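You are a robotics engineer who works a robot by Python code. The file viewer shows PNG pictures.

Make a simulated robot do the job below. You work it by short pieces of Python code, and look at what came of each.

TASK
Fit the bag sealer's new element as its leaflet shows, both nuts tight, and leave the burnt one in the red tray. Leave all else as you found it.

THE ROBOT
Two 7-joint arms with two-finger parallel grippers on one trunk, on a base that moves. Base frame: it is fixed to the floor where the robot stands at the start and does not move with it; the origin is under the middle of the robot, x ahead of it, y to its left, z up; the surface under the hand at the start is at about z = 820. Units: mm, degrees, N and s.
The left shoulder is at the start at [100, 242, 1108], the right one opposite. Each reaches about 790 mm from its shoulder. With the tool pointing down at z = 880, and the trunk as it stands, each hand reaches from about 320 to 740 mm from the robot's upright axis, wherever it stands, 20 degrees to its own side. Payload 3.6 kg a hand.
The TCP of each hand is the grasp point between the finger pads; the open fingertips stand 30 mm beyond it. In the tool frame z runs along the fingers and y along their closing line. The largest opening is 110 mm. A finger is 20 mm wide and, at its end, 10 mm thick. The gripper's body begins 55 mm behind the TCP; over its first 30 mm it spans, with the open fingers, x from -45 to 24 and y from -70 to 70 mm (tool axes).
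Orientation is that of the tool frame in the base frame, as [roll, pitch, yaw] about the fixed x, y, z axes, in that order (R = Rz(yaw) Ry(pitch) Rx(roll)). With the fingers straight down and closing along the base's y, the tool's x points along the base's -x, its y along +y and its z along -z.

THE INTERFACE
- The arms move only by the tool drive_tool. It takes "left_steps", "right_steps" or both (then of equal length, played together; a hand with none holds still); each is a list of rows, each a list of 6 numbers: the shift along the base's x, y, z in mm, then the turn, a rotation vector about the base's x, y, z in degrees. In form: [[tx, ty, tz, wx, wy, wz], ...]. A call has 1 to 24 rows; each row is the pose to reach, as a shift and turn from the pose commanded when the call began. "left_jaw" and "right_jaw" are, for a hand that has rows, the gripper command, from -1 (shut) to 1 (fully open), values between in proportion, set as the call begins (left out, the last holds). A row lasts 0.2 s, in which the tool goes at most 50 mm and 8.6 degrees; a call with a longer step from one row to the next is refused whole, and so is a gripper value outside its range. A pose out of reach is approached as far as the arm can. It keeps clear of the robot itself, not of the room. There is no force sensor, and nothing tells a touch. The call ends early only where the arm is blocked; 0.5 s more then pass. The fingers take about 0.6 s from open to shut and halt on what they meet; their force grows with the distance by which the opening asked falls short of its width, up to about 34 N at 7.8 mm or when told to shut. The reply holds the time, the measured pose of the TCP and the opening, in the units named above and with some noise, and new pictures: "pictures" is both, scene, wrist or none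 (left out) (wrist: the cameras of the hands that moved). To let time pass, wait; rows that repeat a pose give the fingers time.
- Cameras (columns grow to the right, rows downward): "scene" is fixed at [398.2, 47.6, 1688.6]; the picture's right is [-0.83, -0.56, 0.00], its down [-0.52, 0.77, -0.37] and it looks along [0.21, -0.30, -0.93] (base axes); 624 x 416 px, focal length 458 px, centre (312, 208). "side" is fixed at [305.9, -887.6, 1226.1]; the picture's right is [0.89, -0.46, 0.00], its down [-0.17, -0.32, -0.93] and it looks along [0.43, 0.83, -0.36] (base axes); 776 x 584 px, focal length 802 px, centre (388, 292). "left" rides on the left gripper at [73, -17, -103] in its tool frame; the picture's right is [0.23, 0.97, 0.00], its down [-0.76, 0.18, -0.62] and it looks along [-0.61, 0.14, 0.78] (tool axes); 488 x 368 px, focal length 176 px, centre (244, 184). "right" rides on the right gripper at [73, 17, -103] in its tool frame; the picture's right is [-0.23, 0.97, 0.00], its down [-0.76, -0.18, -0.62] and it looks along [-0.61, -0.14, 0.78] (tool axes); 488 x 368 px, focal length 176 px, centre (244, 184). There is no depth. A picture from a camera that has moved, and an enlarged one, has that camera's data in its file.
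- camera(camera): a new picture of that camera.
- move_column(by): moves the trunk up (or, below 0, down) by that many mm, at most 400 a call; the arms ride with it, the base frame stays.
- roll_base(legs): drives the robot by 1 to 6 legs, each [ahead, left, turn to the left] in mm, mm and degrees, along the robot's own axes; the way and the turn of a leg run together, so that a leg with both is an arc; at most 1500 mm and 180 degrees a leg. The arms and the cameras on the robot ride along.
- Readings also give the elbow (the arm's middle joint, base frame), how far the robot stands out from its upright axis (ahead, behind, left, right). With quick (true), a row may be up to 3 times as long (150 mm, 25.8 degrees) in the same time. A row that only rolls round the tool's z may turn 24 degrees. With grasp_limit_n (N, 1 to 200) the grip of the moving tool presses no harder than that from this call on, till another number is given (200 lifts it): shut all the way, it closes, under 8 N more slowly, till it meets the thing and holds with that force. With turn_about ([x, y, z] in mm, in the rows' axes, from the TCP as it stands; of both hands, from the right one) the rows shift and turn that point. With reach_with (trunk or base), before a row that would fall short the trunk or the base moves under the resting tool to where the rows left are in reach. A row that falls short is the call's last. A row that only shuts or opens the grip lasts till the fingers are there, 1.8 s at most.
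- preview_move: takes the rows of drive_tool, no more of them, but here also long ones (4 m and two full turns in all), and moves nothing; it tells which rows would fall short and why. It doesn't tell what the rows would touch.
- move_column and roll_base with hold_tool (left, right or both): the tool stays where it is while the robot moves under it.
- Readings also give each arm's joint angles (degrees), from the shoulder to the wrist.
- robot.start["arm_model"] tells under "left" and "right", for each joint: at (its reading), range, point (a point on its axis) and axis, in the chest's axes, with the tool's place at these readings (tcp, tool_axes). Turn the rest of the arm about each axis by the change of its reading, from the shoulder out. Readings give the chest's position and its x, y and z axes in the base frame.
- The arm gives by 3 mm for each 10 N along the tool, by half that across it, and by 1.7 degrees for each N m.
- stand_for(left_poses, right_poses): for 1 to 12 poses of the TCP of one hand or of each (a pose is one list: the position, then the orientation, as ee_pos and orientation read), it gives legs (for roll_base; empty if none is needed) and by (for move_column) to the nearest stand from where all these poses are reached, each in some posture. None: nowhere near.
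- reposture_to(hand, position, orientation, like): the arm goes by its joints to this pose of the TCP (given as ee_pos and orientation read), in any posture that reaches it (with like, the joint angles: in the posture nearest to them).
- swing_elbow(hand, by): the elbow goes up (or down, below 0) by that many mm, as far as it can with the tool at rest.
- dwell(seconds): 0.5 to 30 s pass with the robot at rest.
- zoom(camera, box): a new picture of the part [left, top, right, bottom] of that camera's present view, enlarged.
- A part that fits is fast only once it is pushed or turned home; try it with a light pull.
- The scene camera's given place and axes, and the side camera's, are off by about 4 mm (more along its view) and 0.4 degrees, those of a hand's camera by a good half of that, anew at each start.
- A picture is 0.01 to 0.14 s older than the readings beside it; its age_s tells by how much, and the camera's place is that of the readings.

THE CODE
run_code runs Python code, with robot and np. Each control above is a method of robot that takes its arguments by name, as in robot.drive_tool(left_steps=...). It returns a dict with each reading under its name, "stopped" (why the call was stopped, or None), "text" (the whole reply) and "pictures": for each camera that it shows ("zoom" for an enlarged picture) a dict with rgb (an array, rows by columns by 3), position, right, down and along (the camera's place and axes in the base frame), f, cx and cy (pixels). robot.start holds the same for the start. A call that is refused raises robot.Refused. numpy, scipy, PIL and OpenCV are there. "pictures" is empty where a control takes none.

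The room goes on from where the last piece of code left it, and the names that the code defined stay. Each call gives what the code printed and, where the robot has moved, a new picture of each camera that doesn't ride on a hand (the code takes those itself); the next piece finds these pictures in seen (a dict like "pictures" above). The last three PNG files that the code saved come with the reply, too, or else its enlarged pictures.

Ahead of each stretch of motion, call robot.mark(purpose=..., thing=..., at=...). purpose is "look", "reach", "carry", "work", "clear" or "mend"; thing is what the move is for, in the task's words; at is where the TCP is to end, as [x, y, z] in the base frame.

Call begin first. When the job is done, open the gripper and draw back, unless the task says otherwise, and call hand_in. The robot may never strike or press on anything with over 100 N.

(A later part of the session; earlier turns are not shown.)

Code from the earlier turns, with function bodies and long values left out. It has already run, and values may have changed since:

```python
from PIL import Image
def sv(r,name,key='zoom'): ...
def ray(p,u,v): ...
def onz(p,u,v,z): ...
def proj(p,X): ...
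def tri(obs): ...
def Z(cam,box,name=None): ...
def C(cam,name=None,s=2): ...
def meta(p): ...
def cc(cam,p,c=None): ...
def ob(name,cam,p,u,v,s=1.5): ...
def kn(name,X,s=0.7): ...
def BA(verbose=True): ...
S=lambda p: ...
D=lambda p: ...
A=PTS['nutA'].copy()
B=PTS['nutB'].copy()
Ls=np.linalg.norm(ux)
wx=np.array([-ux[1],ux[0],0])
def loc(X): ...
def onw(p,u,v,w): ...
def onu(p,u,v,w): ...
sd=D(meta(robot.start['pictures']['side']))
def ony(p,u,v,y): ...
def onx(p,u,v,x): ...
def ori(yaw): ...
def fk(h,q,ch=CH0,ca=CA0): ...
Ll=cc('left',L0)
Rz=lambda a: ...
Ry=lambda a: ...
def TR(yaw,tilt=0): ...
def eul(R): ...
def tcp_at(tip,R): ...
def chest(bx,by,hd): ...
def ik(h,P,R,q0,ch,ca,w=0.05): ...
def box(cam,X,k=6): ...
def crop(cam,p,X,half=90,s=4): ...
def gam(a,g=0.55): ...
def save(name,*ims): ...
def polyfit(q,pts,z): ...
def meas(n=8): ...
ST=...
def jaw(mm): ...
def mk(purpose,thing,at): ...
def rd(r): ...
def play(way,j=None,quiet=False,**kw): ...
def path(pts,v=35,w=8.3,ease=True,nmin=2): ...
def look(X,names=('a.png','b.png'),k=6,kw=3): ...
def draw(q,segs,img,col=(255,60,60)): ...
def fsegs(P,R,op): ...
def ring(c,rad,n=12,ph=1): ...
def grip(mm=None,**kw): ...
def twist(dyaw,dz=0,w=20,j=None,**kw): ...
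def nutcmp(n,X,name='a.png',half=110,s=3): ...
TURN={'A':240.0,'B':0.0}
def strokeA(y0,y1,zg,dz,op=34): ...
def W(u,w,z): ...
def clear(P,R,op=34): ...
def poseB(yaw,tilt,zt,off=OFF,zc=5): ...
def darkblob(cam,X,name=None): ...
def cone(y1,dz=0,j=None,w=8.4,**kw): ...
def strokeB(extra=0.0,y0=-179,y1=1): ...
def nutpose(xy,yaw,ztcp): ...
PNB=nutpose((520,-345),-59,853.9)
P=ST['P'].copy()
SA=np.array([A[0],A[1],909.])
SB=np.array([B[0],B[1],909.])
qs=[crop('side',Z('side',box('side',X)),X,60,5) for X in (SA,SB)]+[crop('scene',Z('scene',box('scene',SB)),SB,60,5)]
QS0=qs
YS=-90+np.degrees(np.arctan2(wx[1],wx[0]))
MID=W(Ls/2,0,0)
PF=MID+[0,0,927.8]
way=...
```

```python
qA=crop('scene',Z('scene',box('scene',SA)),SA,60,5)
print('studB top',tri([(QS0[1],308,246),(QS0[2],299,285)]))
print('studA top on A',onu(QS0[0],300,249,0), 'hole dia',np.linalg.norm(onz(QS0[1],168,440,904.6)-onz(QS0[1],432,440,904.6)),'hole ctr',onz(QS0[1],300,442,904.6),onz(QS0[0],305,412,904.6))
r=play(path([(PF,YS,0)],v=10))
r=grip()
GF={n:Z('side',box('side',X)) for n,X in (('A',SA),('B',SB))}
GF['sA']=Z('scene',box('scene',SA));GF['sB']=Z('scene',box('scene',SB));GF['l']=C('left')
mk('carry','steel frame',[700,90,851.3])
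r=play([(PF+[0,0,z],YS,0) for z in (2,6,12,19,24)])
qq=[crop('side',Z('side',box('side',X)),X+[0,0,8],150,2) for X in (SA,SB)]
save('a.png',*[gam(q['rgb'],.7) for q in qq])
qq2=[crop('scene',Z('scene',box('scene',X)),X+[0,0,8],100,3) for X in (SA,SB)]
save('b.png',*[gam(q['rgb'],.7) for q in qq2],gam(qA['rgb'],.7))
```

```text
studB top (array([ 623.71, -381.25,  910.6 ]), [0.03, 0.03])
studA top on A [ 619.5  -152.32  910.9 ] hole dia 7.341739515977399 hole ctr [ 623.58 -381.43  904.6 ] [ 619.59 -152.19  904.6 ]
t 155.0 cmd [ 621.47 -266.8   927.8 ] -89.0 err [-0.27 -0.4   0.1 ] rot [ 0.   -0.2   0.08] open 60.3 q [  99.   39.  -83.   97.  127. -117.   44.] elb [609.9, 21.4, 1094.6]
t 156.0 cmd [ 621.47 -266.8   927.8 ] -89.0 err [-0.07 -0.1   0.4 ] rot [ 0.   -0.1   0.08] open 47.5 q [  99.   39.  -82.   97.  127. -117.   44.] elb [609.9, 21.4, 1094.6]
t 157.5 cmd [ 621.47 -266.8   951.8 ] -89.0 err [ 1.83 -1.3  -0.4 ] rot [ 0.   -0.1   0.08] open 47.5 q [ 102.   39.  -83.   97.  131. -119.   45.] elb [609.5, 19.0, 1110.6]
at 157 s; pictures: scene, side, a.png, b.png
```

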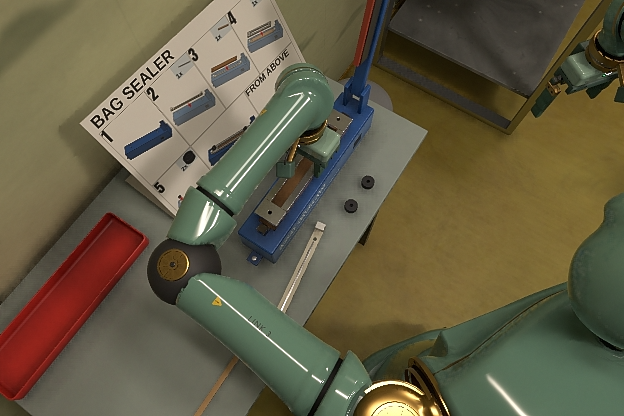

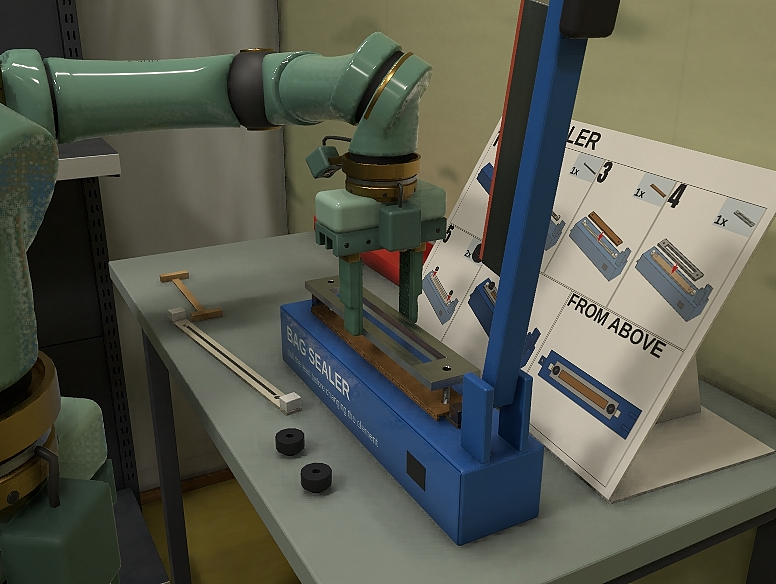

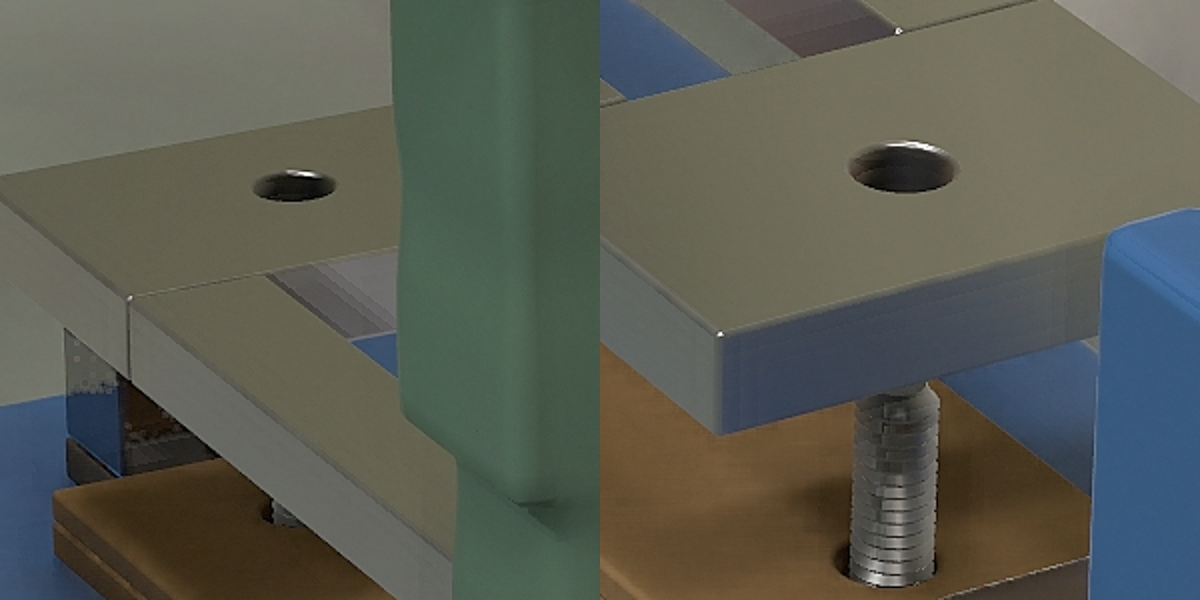

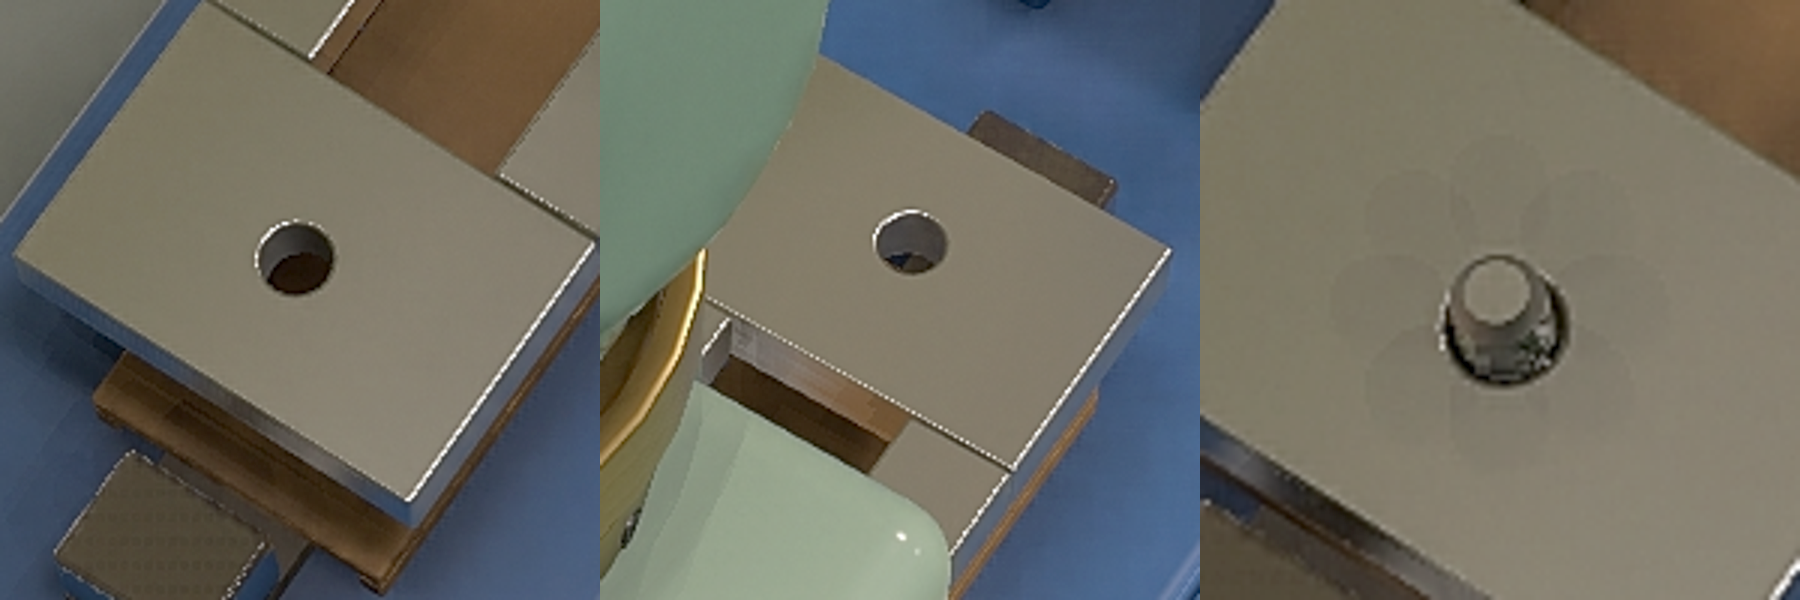

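```python
print('holes',tri([(qq[0],294,186),(qq2[0],294,257)]),tri([(qq[1],304,166),(qq2[1],310,241)]))
print('studA',tri([(QS0[0],300,249),(qA,297,289)]))
print('shelf foot',onz(Ll,291,114,0),onz(Ll,352,131,0),onz(Ll,291,114,120), 'wall foot',onz(Ll,352,138,0))
print('shelf board',tri([(sd,120,160),(Ll,403,289)]), [ony(sd,120,160,y) for y in (500,600,700)])
FT=np.array([690,95,851.4])
way=path([(PF+[4,40,28],YS,0),([660,-40,955],YS,0),([686,70,935],YS,0),(FT+[0,0,35],YS,0),(FT+[0,0,8],YS,0)],v=38)+[(FT+[0,0,3],YS,0),(FT,YS,0)]
for p,y,t in way: print(p)
print(robot.preview_move(left_steps=[[*map(float,p-ST['P']),0,0,0] for p,y,t in way])['text'])
```

```text
holes (array([ 619.2 , -152.67,  927.97]), [0.17, 0.17]) (array([ 623.35, -381.79,  927.72]), [0.11, 0.11])
studA (array([ 619.52, -152.27,  910.88]), [0.0, 0.0])
shelf foot [517.97 432.37   0.  ] [527.98 853.91   0.  ] [489.82 393.6  120.  ] wall foot [570.   882.36   0.  ]
shelf board (array([506.66, 403.94, 968.26]), [5.5, 5.5]) [array([520.09, 500.  , 943.17]), array([535.36, 600.  , 922.72]), array([550.64, 700.  , 902.26])]
[ 623.06 -249.12  954.1 ]
[ 627.17 -213.64  955.8 ]
[ 632.54 -178.25  955.75]
[ 638.84 -143.02  955.65]
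[ 645.77 -107.9   955.49]
[653.07 -72.86 955.27]
[660.46 -37.83 954.97]
[668.57  -3.06 952.7 ]
[677.15  31.27 947.36]
[684.99  64.72 937.53]
[688.95  88.11 911.95]
[690.   95.  877.3]
[690.   95.  859.4]
[690.   95.  854.4]
[690.   95.  851.4]
every row is in reach
at 157 s; pictures: scene, side
```

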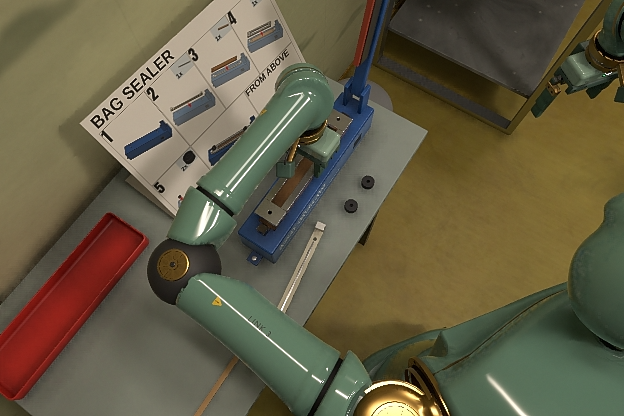

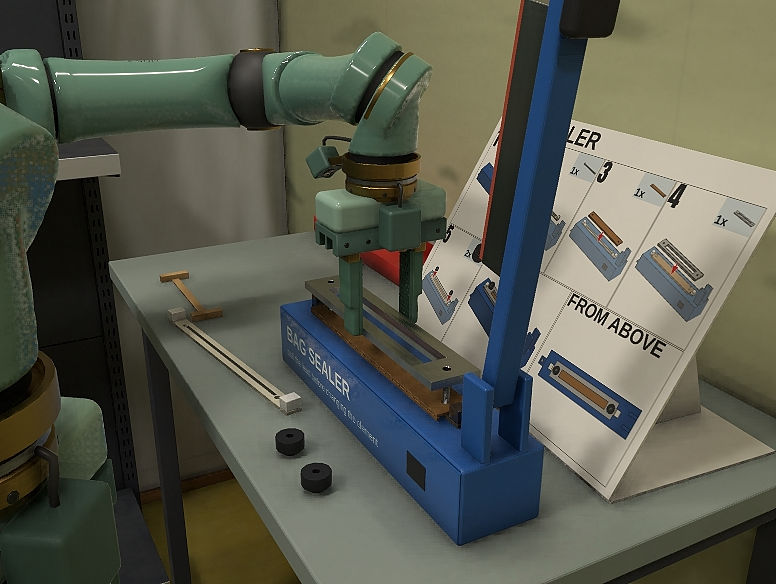

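```python
FT=np.array([690,85,852.0])
way=path([(PF+[4,40,28],YS,0),([660,-50,955],YS,0),([686,60,935],YS,0),(FT+[0,0,35],YS,0),(FT+[0,0,8],YS,0)],v=38)+[(FT+[0,0,3],YS,0),(FT,YS,0)]
r=play(way)
d,l=look(FT-[0,0,25],k=4,kw=2)
```

```text
t 160.7 cmd [690.  85. 852.] -89.0 err [-1.9  1.  -0.4] rot [ 0.   -0.1   0.08] open 47.5 q [ 85.  94. -86. 108. 114. -92. -11.] elb [486.8, 280.4, 1107.0]
at 161 s; pictures: scene, side, a.png, b.png
```

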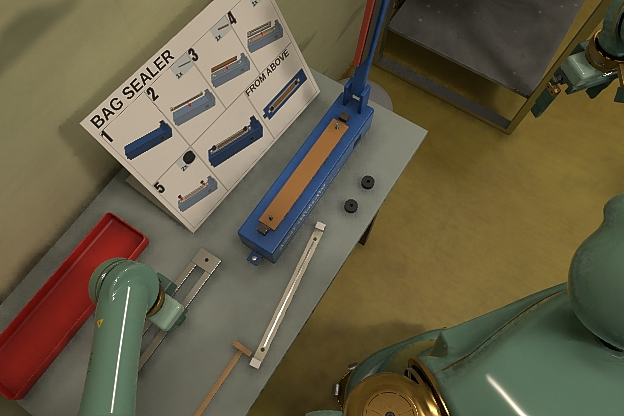

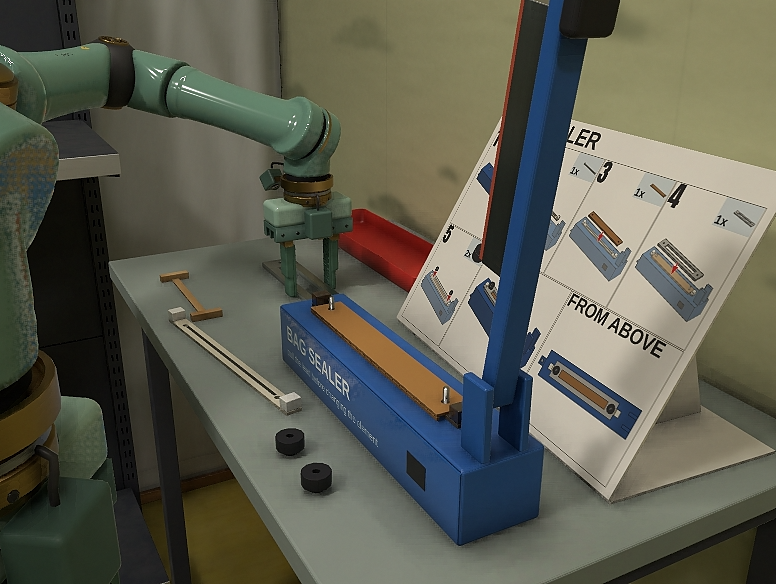

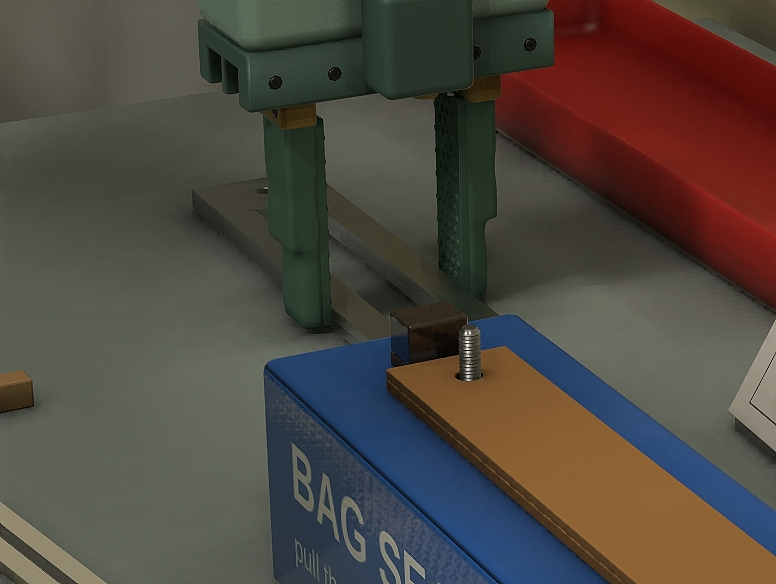

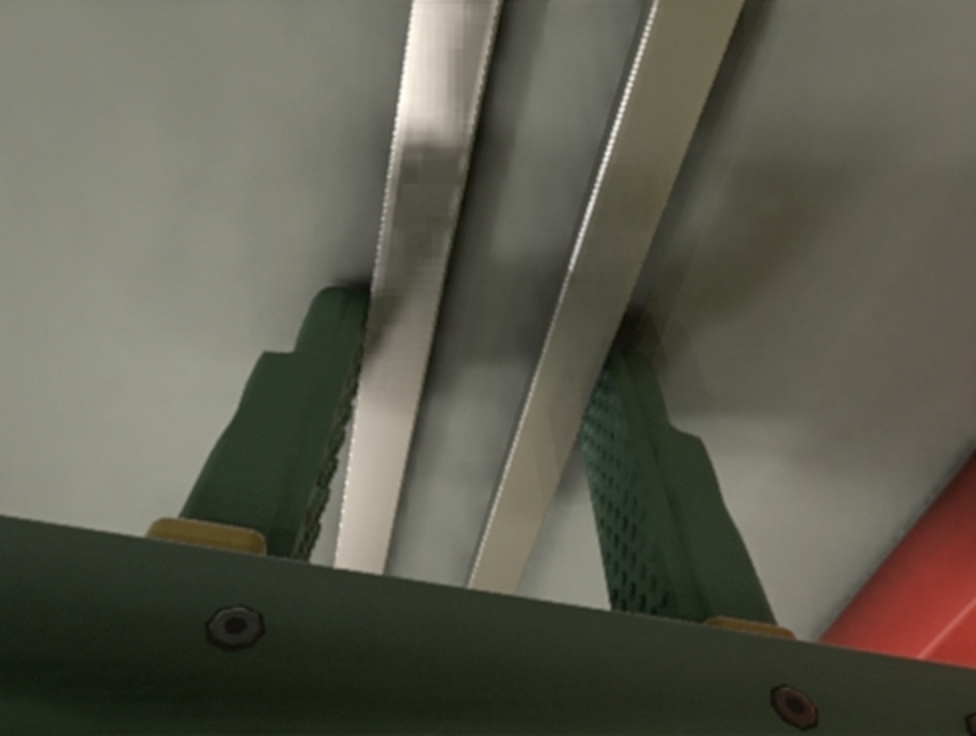

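```python
cB=crop('side',Z('side',box('side',SB)),SB+[-8,0,-12],170,3);cA=crop('side',Z('side',box('side',SA)),SA+[-8,0,-12],170,3)
Image.fromarray(np.hstack([gam(cA['rgb'],.6),gam(cB['rgb'],.6)])).resize((1700,850)).save('c.png')
cs=Z('scene',[235,95,385,250],'b.png')
mk('clear','steel frame',FT+[0,0,30])
r=grip(58,quiet=True)
PC=MID+[0,0,921.6]
mk('reach','cover strip',PC)
way=path([(FT+[0,0,25],YS,0),([680,30,935],YS,0),([650,-90,958],YS,0),(PC+[2,25,30],YS,0),(PC+[0,0,14],YS,0)],v=42)
r=play(way,j=jaw(50))
d=Z('side',box('side',MID+[0,0,900],6),'a.png')
```

```text
t 164.1 cmd [ 621.47 -266.8   935.6 ] -89.0 err [ 0.03 -3.1   0.1 ] rot [0.2  0.1  0.08] open 50.1 q [  99.   38.  -82.   96.  128. -119.   45.] elb [606.6, 15.6, 1098.5]
at 164 s; pictures: scene, side, c.png, b.png, a.png
```

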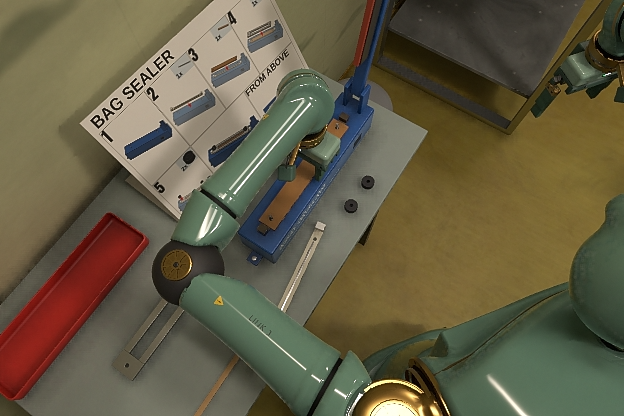

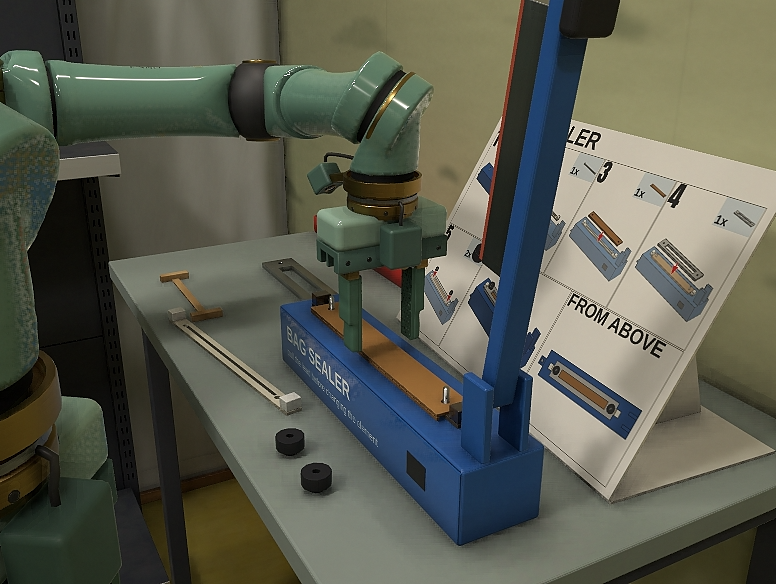

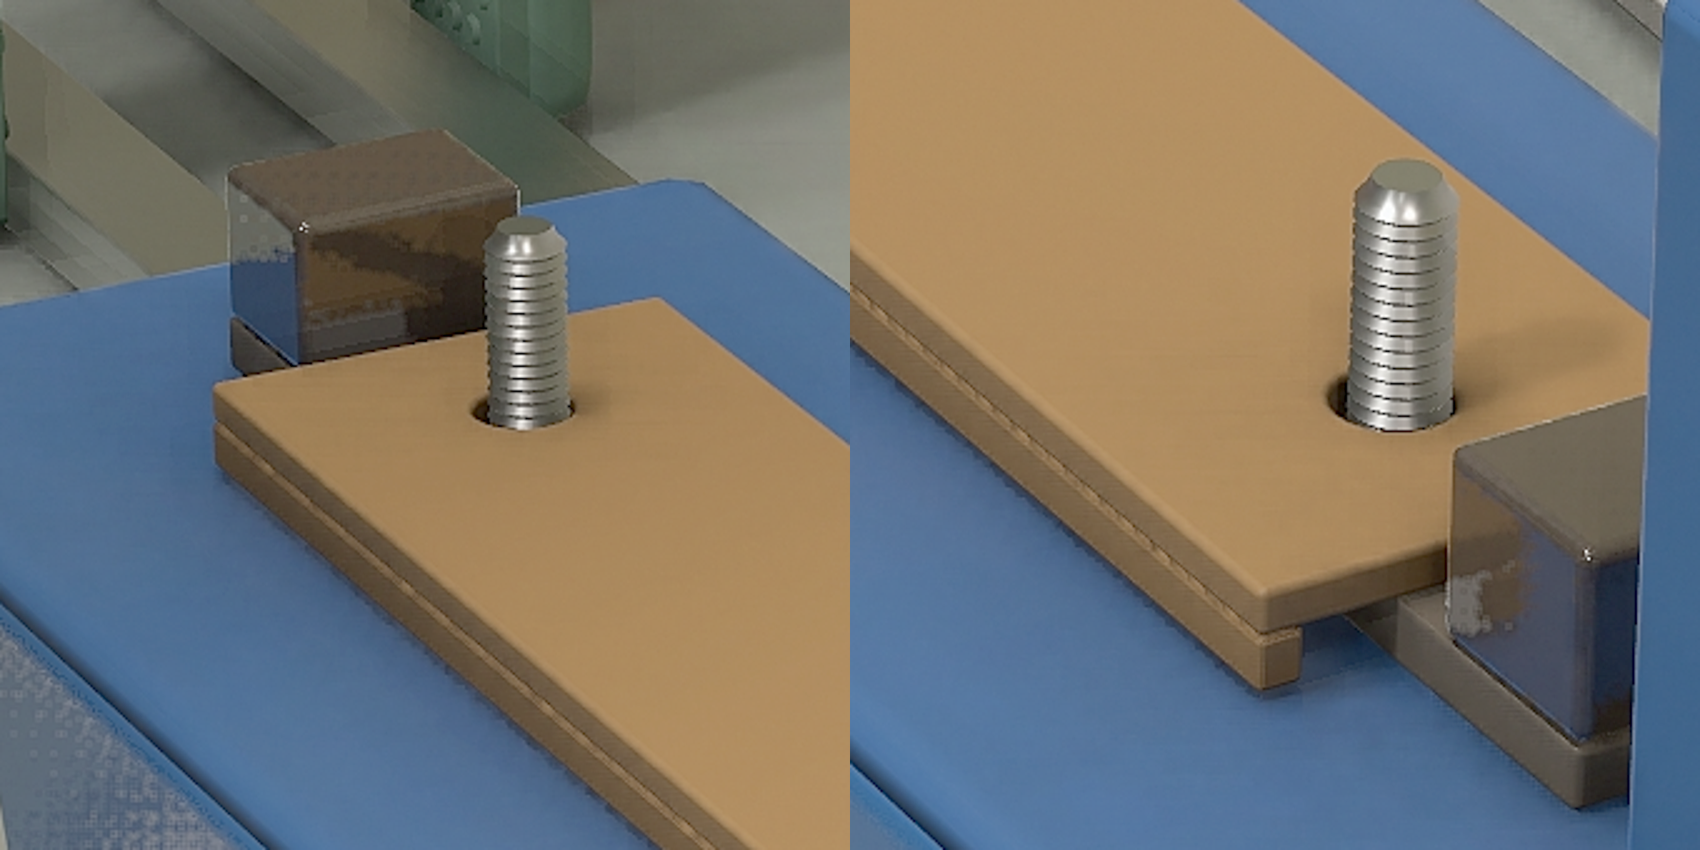

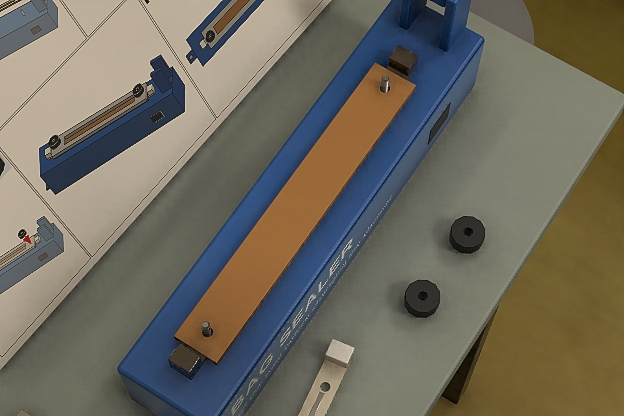

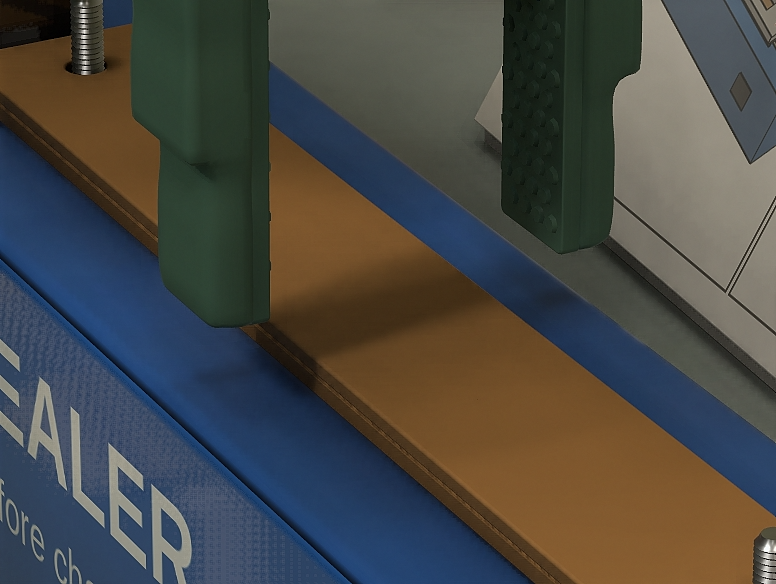

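```python
def tipcheck(d,op):
    P,R=ST['P'],ST['R0'];q=D(d)
    print('pred far inner',proj(q,P+R@[10,op/2+.5,30]),proj(q,P+R@[-10,op/2+.5,30]),'near inner',proj(q,P+R@[-10,-op/2-.5,30]))
tipcheck(d,50)
r=play(path([(PC,YS,0)],v=8))
r=grip()
d=Z('side',box('side',MID+[0,0,897],6));Image.fromarray(gam(d['rgb'],.6)).save('c.png');tipcheck(d,r['left_opening'])
CT=np.array([612,75,851.7])
mk('carry','cover strip',CT)
r=play([(PC+[0,0,z],YS,0) for z in (2,6,13,22,28)])
def holes(z,XA=None,XB=None):
    Xs=[np.array([X[0],X[1],z]) for X in (SA if XA is None else XA,SB if XB is None else XB)]
    qd=[crop('side',Z('side',box('side',X)),X,100,3) for X in Xs];qs=[crop('scene',Z('scene',box('scene',X)),X,60,5) for X in Xs]
    Image.fromarray(np.vstack([np.hstack([gam(q['rgb'],.7) for q in qd]),np.hstack([gam(q['rgb'],.7) for q in qs])])).save('a.png')
    return qd,qs
qd,qs=holes(924)
```

```text
pred far inner [497.72 205.9 ] [558.9  251.45] near inner [272.16 316.66]
t 165.2 cmd [ 621.47 -266.8   921.6 ] -89.0 err [-1.57 -0.2  -0.3 ] rot [0.1  0.1  0.08] open 50.1 q [  97.   39.  -82.   97.  125. -117.   44.] elb [607.4, 19.3, 1087.2]
t 166.2 cmd [ 621.47 -266.8   921.6 ] -89.0 err [-1.17 -1.2  -1.4 ] rot [ 0.1  -0.1   0.08] open 35.3 q [  97.   39.  -82.   97.  125. -117.   44.] elb [607.4, 19.3, 1087.2]
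pred far inner [457.68 276.02] [517.92 323.37] near inner [315.03 371.21]
t 167.5 cmd [ 621.47 -266.8   949.6 ] -89.0 err [-1.57 -0.9  -0.6 ] rot [ 0.   -0.1   0.08] open 35.3 q [ 101.   39.  -82.   97.  130. -120.   45.] elb [609.9, 20.3, 1104.6]
at 168 s; pictures: scene, side, c.png, a.png
```

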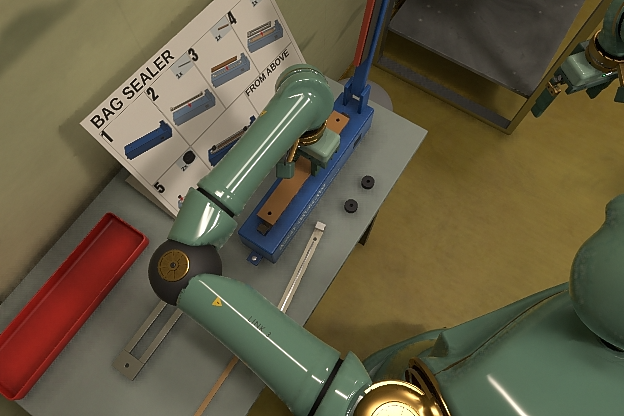

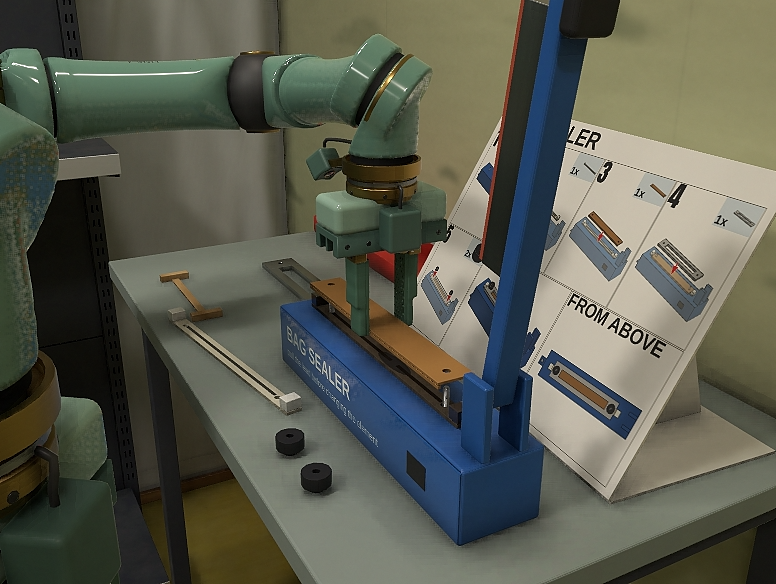

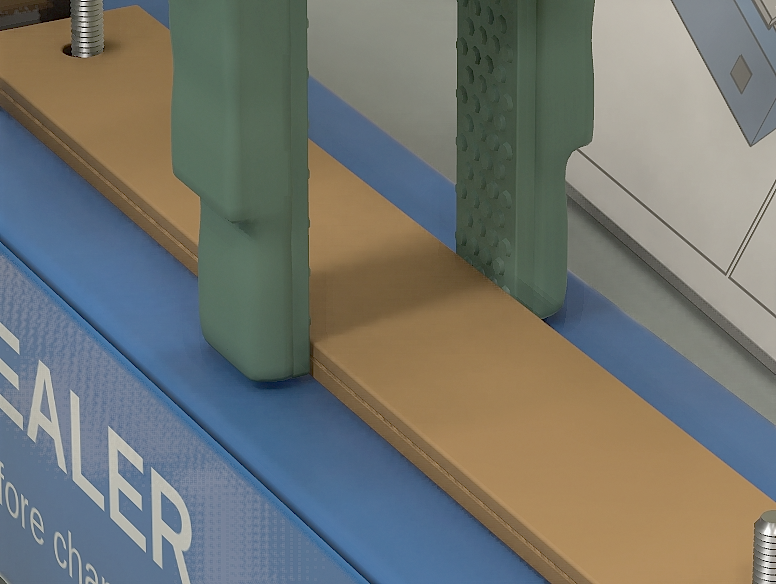

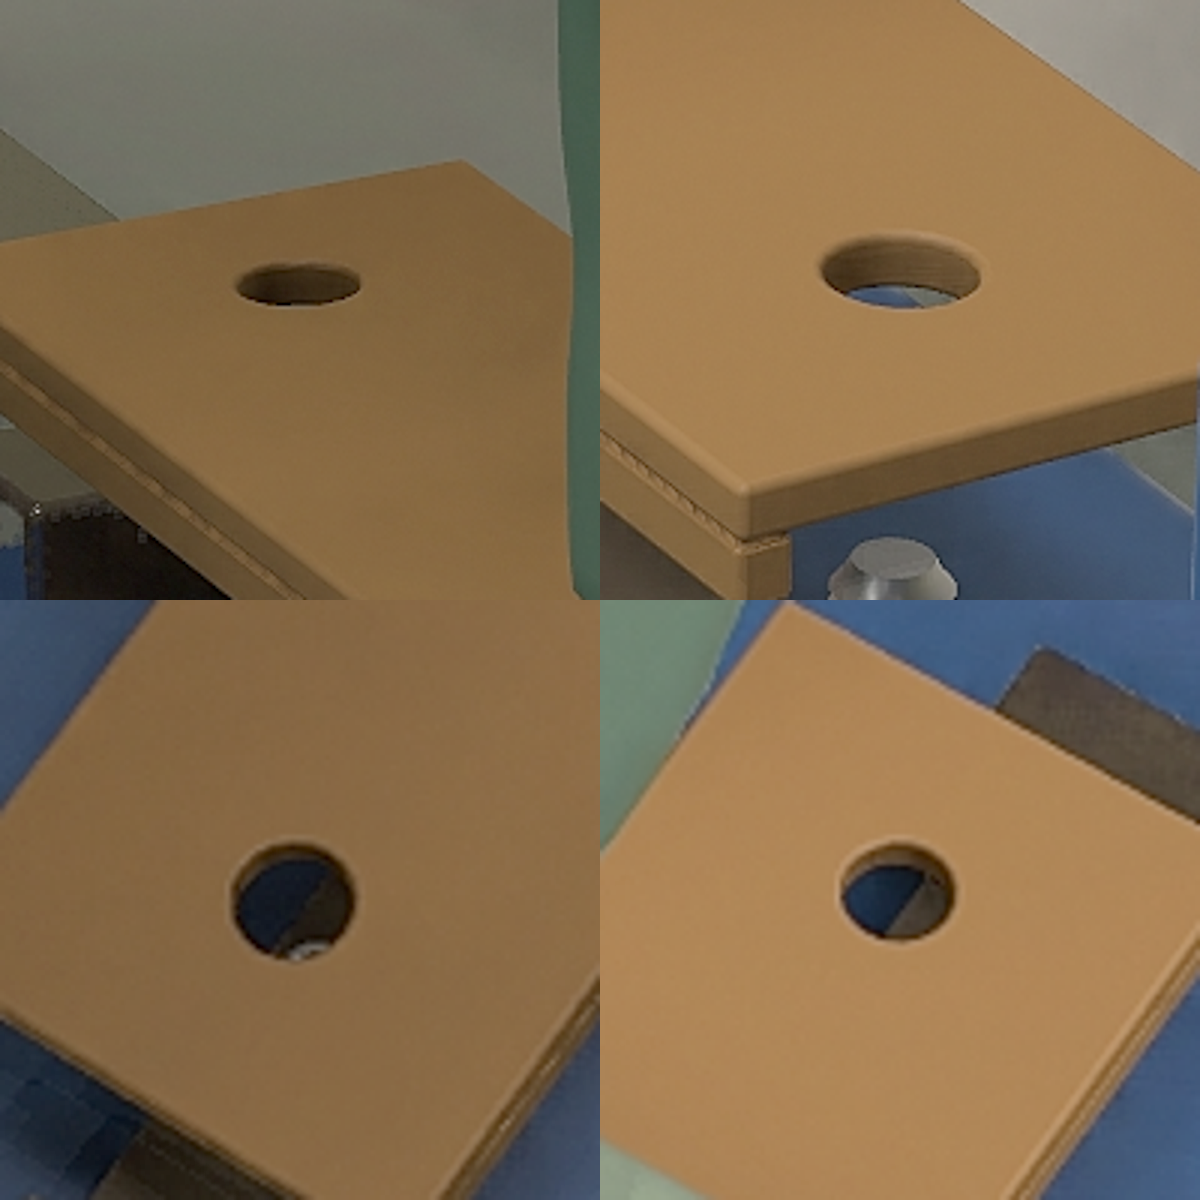

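```python
print('cover holes',tri([(qd[0],298,284),(qs[0],294,301)]),tri([(qd[1],301,270),(qs[1],298,289)]))
CT=np.array([612,75,851.3])
way=path([(PC+[-1,40,31],YS,0),([614,-50,953],YS,0),([612,55,935],YS,0),(CT+[0,0,35],YS,0),(CT+[0,0,8],YS,0)],v=38)+[(CT+[0,0,3],YS,0),(CT,YS,0)]
r=play(way)
d,l=look(CT-[0,0,25],k=4,kw=2)
cs=Z('scene',[235,95,385,250],'c.png')
```

```text
cover holes (array([ 619.44, -151.94,  924.87]), [0.06, 0.06]) (array([ 623.67, -381.06,  925.41]), [0.03, 0.03])
t 170.6 cmd [612.   75.  851.3] -89.0 err [0.3 0.6 0.4] rot [ 0.   -0.1   0.08] open 35.3 q [ 90. 102. -93. 126. 110. -91.  -1.] elb [448.6, 305.5, 1110.6]
at 171 s; pictures: scene, side, a.png, b.png, c.png
```

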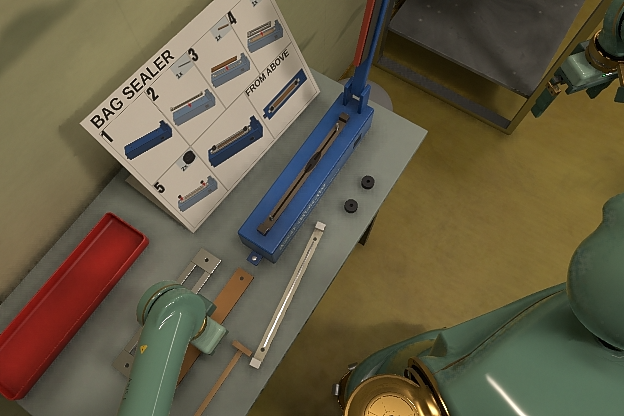

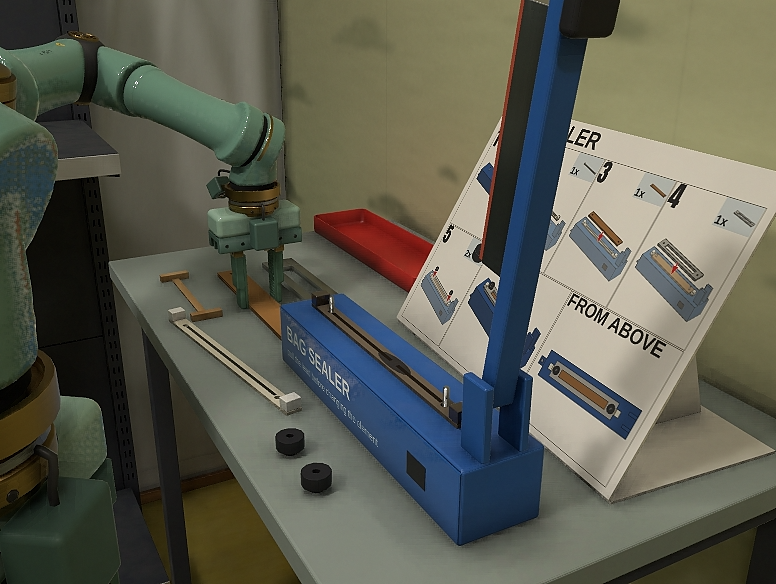

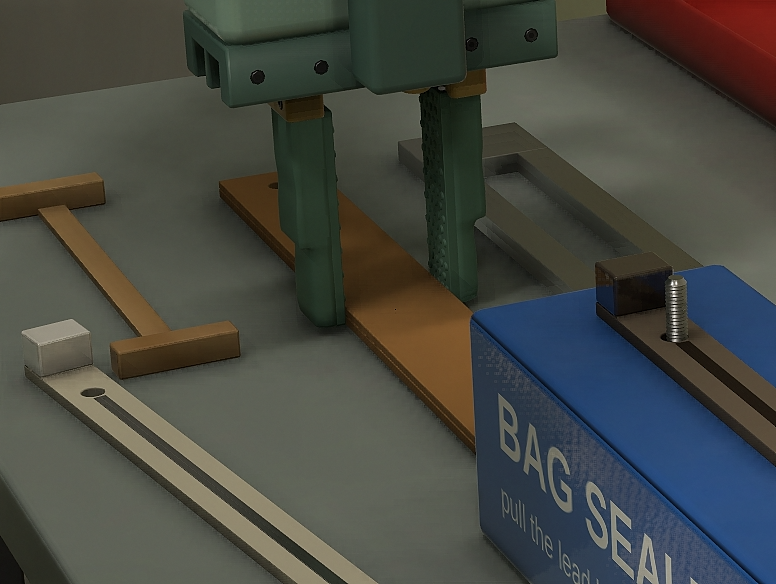

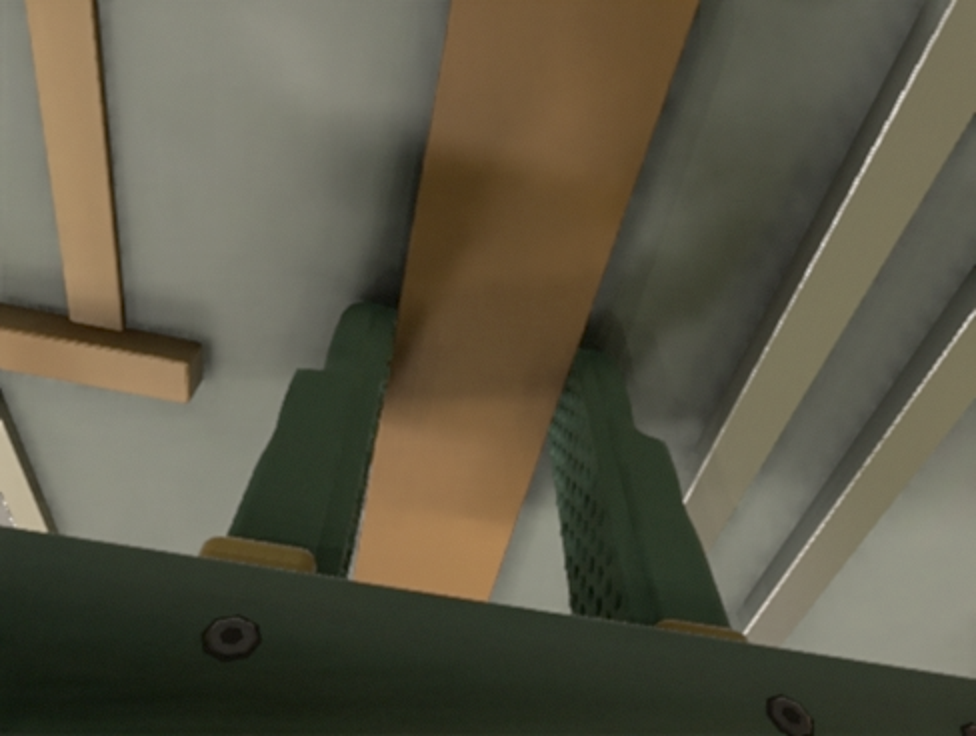

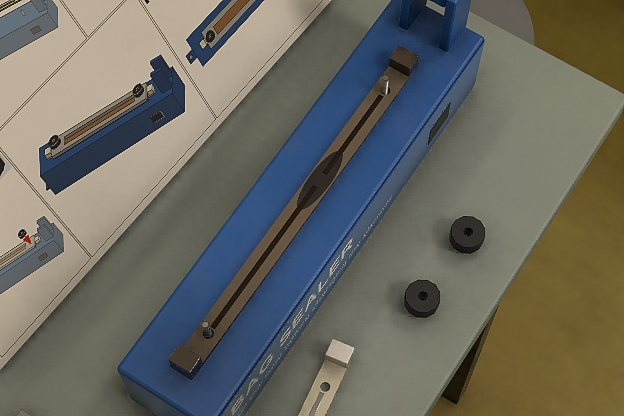

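```python
t1=Z('scene',[60,195,190,285],'a.png');t2=Z('scene',[0,320,130,416],'b.png');t3=Z('side',[300,195,440,300],'c.png')
```

```text
at 171 s; pictures: a.png, b.png, c.png
```

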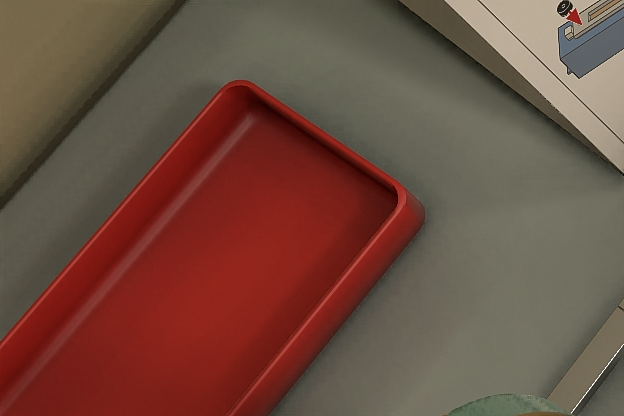

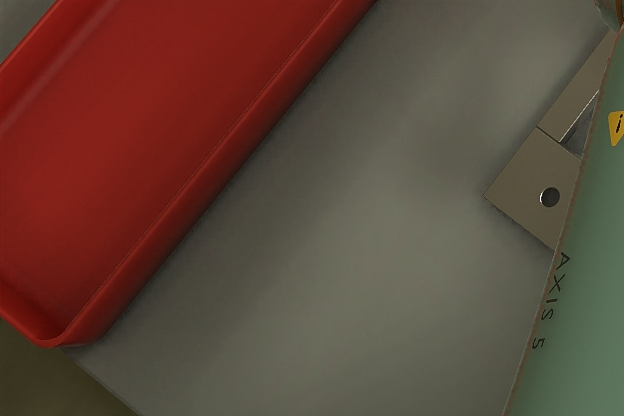

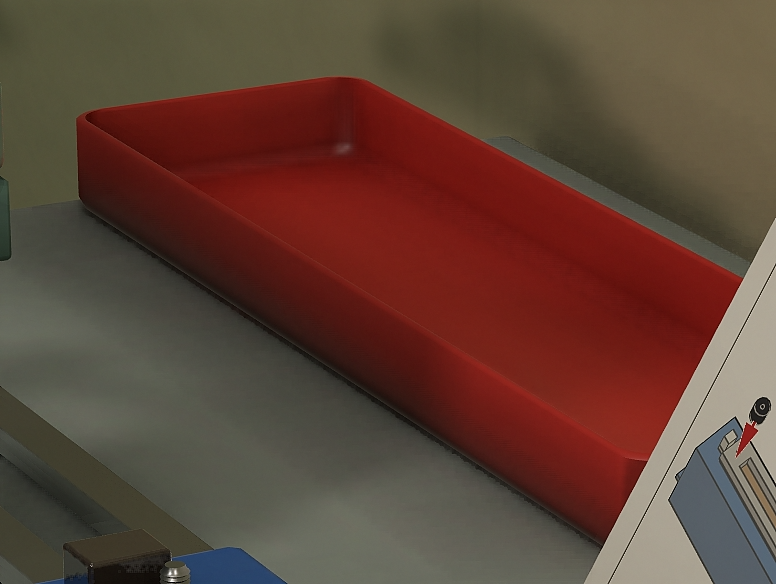

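```python
X1,e1=tri([(S(t1),403,188),(D(t3),632,459)]);X2,e2=tri([(S(t2),50,346),(D(t3),81,117)]);print(X1,e1,X2,e2)
zr=(X1[2]+X2[2])/2
print([onz(S(t1),u,v,zr) for u,v in [(237,82),(403,188),(0,342),(232,415)]],[onz(S(t2),u,v,zr) for u,v in [(340,0),(68,332),(0,312),(0,66)]],onz(D(t3),352,78,zr))
print('floor', ony(D(t3),343,153,335))
mk('clear','cover strip',CT+[0,0,30])
r=grip(46,quiet=True)
PE=MID+[0,0,920.9]
mk('reach','burnt element',PE)
way=path([(CT+[0,0,25],YS,0),([613,25,935],YS,0),([617,-90,958],YS,0),(PE+[0,25,30],YS,0),(PE+[0,0,12],YS,0)],v=42)
r=play(way[:3],quiet=True) if False else None
r=play(way+[(PE+[0,0,5],YS,0),(PE,YS,0)],j=jaw(42))
d=Z('side',box('side',MID+[0,0,897],6));Image.fromarray(gam(d['rgb'],.6)).save('a.png');tipcheck(d,r['left_opening'])
```

```text
[808.13   0.33 851.54] [2.61, 2.61] [802.38 342.46 850.24] [0.24, 0.24]
[array([900.31,   3.32, 850.89]), array([811.24,  -0.53, 850.89]), array([901.51, 138.94, 850.89]), array([804.04, 108.61, 850.89])] [array([803.18, 184.36, 850.89]), array([800.34, 334.82, 850.89]), array([827.65, 344.58, 850.89]), array([898.58, 280.63, 850.89])] [894.48 342.82 850.89]
floor [887.35 335.   829.32]
t 174.2 cmd [ 621.47 -266.8   920.9 ] -89.0 err [ 0.23 -0.2   0.5 ] rot [ 0.   -0.    0.08] open 42.6 q [  98.   39.  -83.   97.  125. -116.   43.] elb [611.4, 19.4, 1092.5]
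pred far inner [477.3 275.4] [537.81 322.63] near inner [294.18 380.18]
at 174 s; pictures: scene, side, a.png
```

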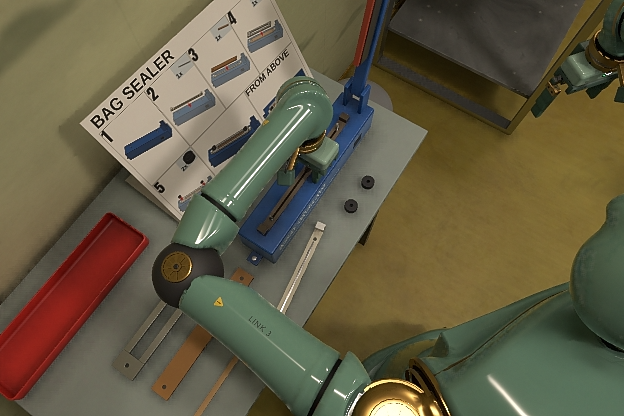

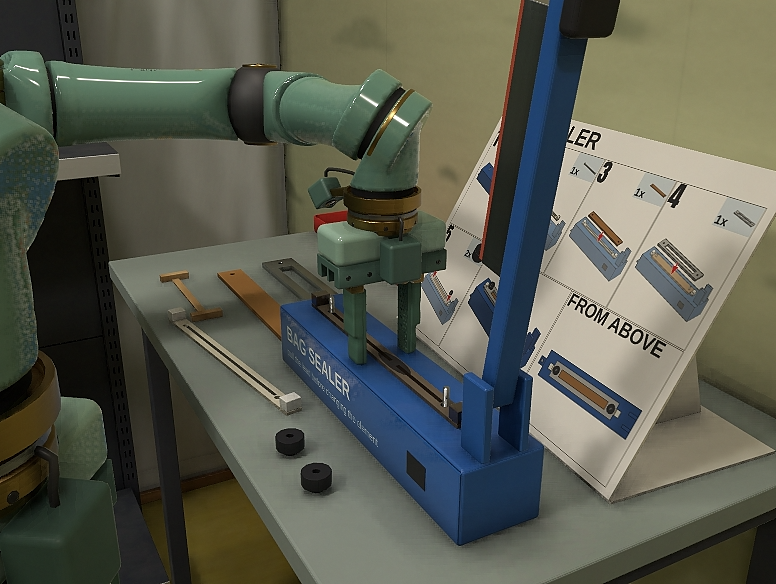

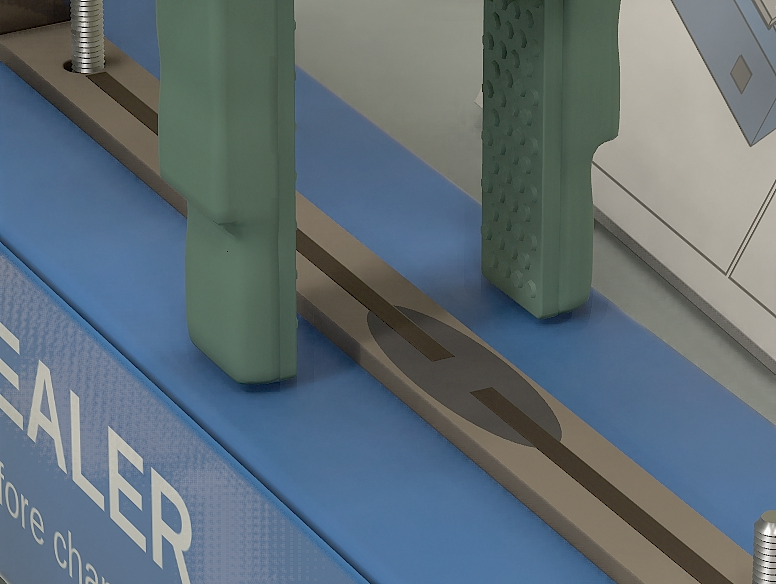

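```python
PE=PE+[-0.3,0,-0.8]
r=play([(PE,YS,0)],quiet=True)
r=grip()
TT=np.array([843,172,854.5])
mk('carry','burnt element',TT)
r=play([(PE+[0,0,z],YS,0) for z in (2,6,13,22,31)])
qd,qs=holes(925)
wayT=path([(PE+[3,45,34],YS,0),([645,-30,954],YS,0),([705,135,945],YS,0),([815,171,915],YS,0),(TT+[-1,0,35],YS,0),(TT+[0,0,9],YS,0)],v=38)+[(TT+[0,0,3],YS,0),(TT,YS,0)]
for p,y,t in wayT: print(p)
print(robot.preview_move(left_steps=[[*map(float,p-ST['P']),0,0,0] for p,y,t in wayT])['text'])
```

```text
t 175.5 cmd [ 621.17 -266.8   920.1 ] -89.0 err [ 0.43 -1.9   1.  ] rot [ 0.   -0.    0.08] open 17.0 q [  98.   39.  -83.   97.  125. -116.   43.] elb [608.4, 22.0, 1091.6]
t 176.9 cmd [ 621.17 -266.8   951.1 ] -89.0 err [0.03 0.2  0.2 ] rot [0.1  0.   0.08] open 17.0 q [ 102.   39.  -84.   97.  130. -118.   45.] elb [608.5, 19.7, 1110.1]
[ 622.32 -248.09  952.73]
[ 625.06 -210.6   954.1 ]
[ 628.1  -173.1   954.09]
[ 631.46 -135.62  954.08]
[635.4  -98.19 954.06]
[640.18 -60.87 954.03]
[646.1  -23.71 953.98]
[653.58  13.16 953.38]
[662.94  49.58 952.11]
[674.91  85.18 950.19]
[691.47 118.78 947.35]
[718.44 143.87 942.58]
[752.54 157.92 935.42]
[787.69 167.2  925.79]
[821.96 171.33 911.15]
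[842.5  172.   882.31]
[843.  172.  863.5]
[843.  172.  857.5]
[843.  172.  854.5]
every row is in reach
at 177 s; pictures: scene, side, a.png
```

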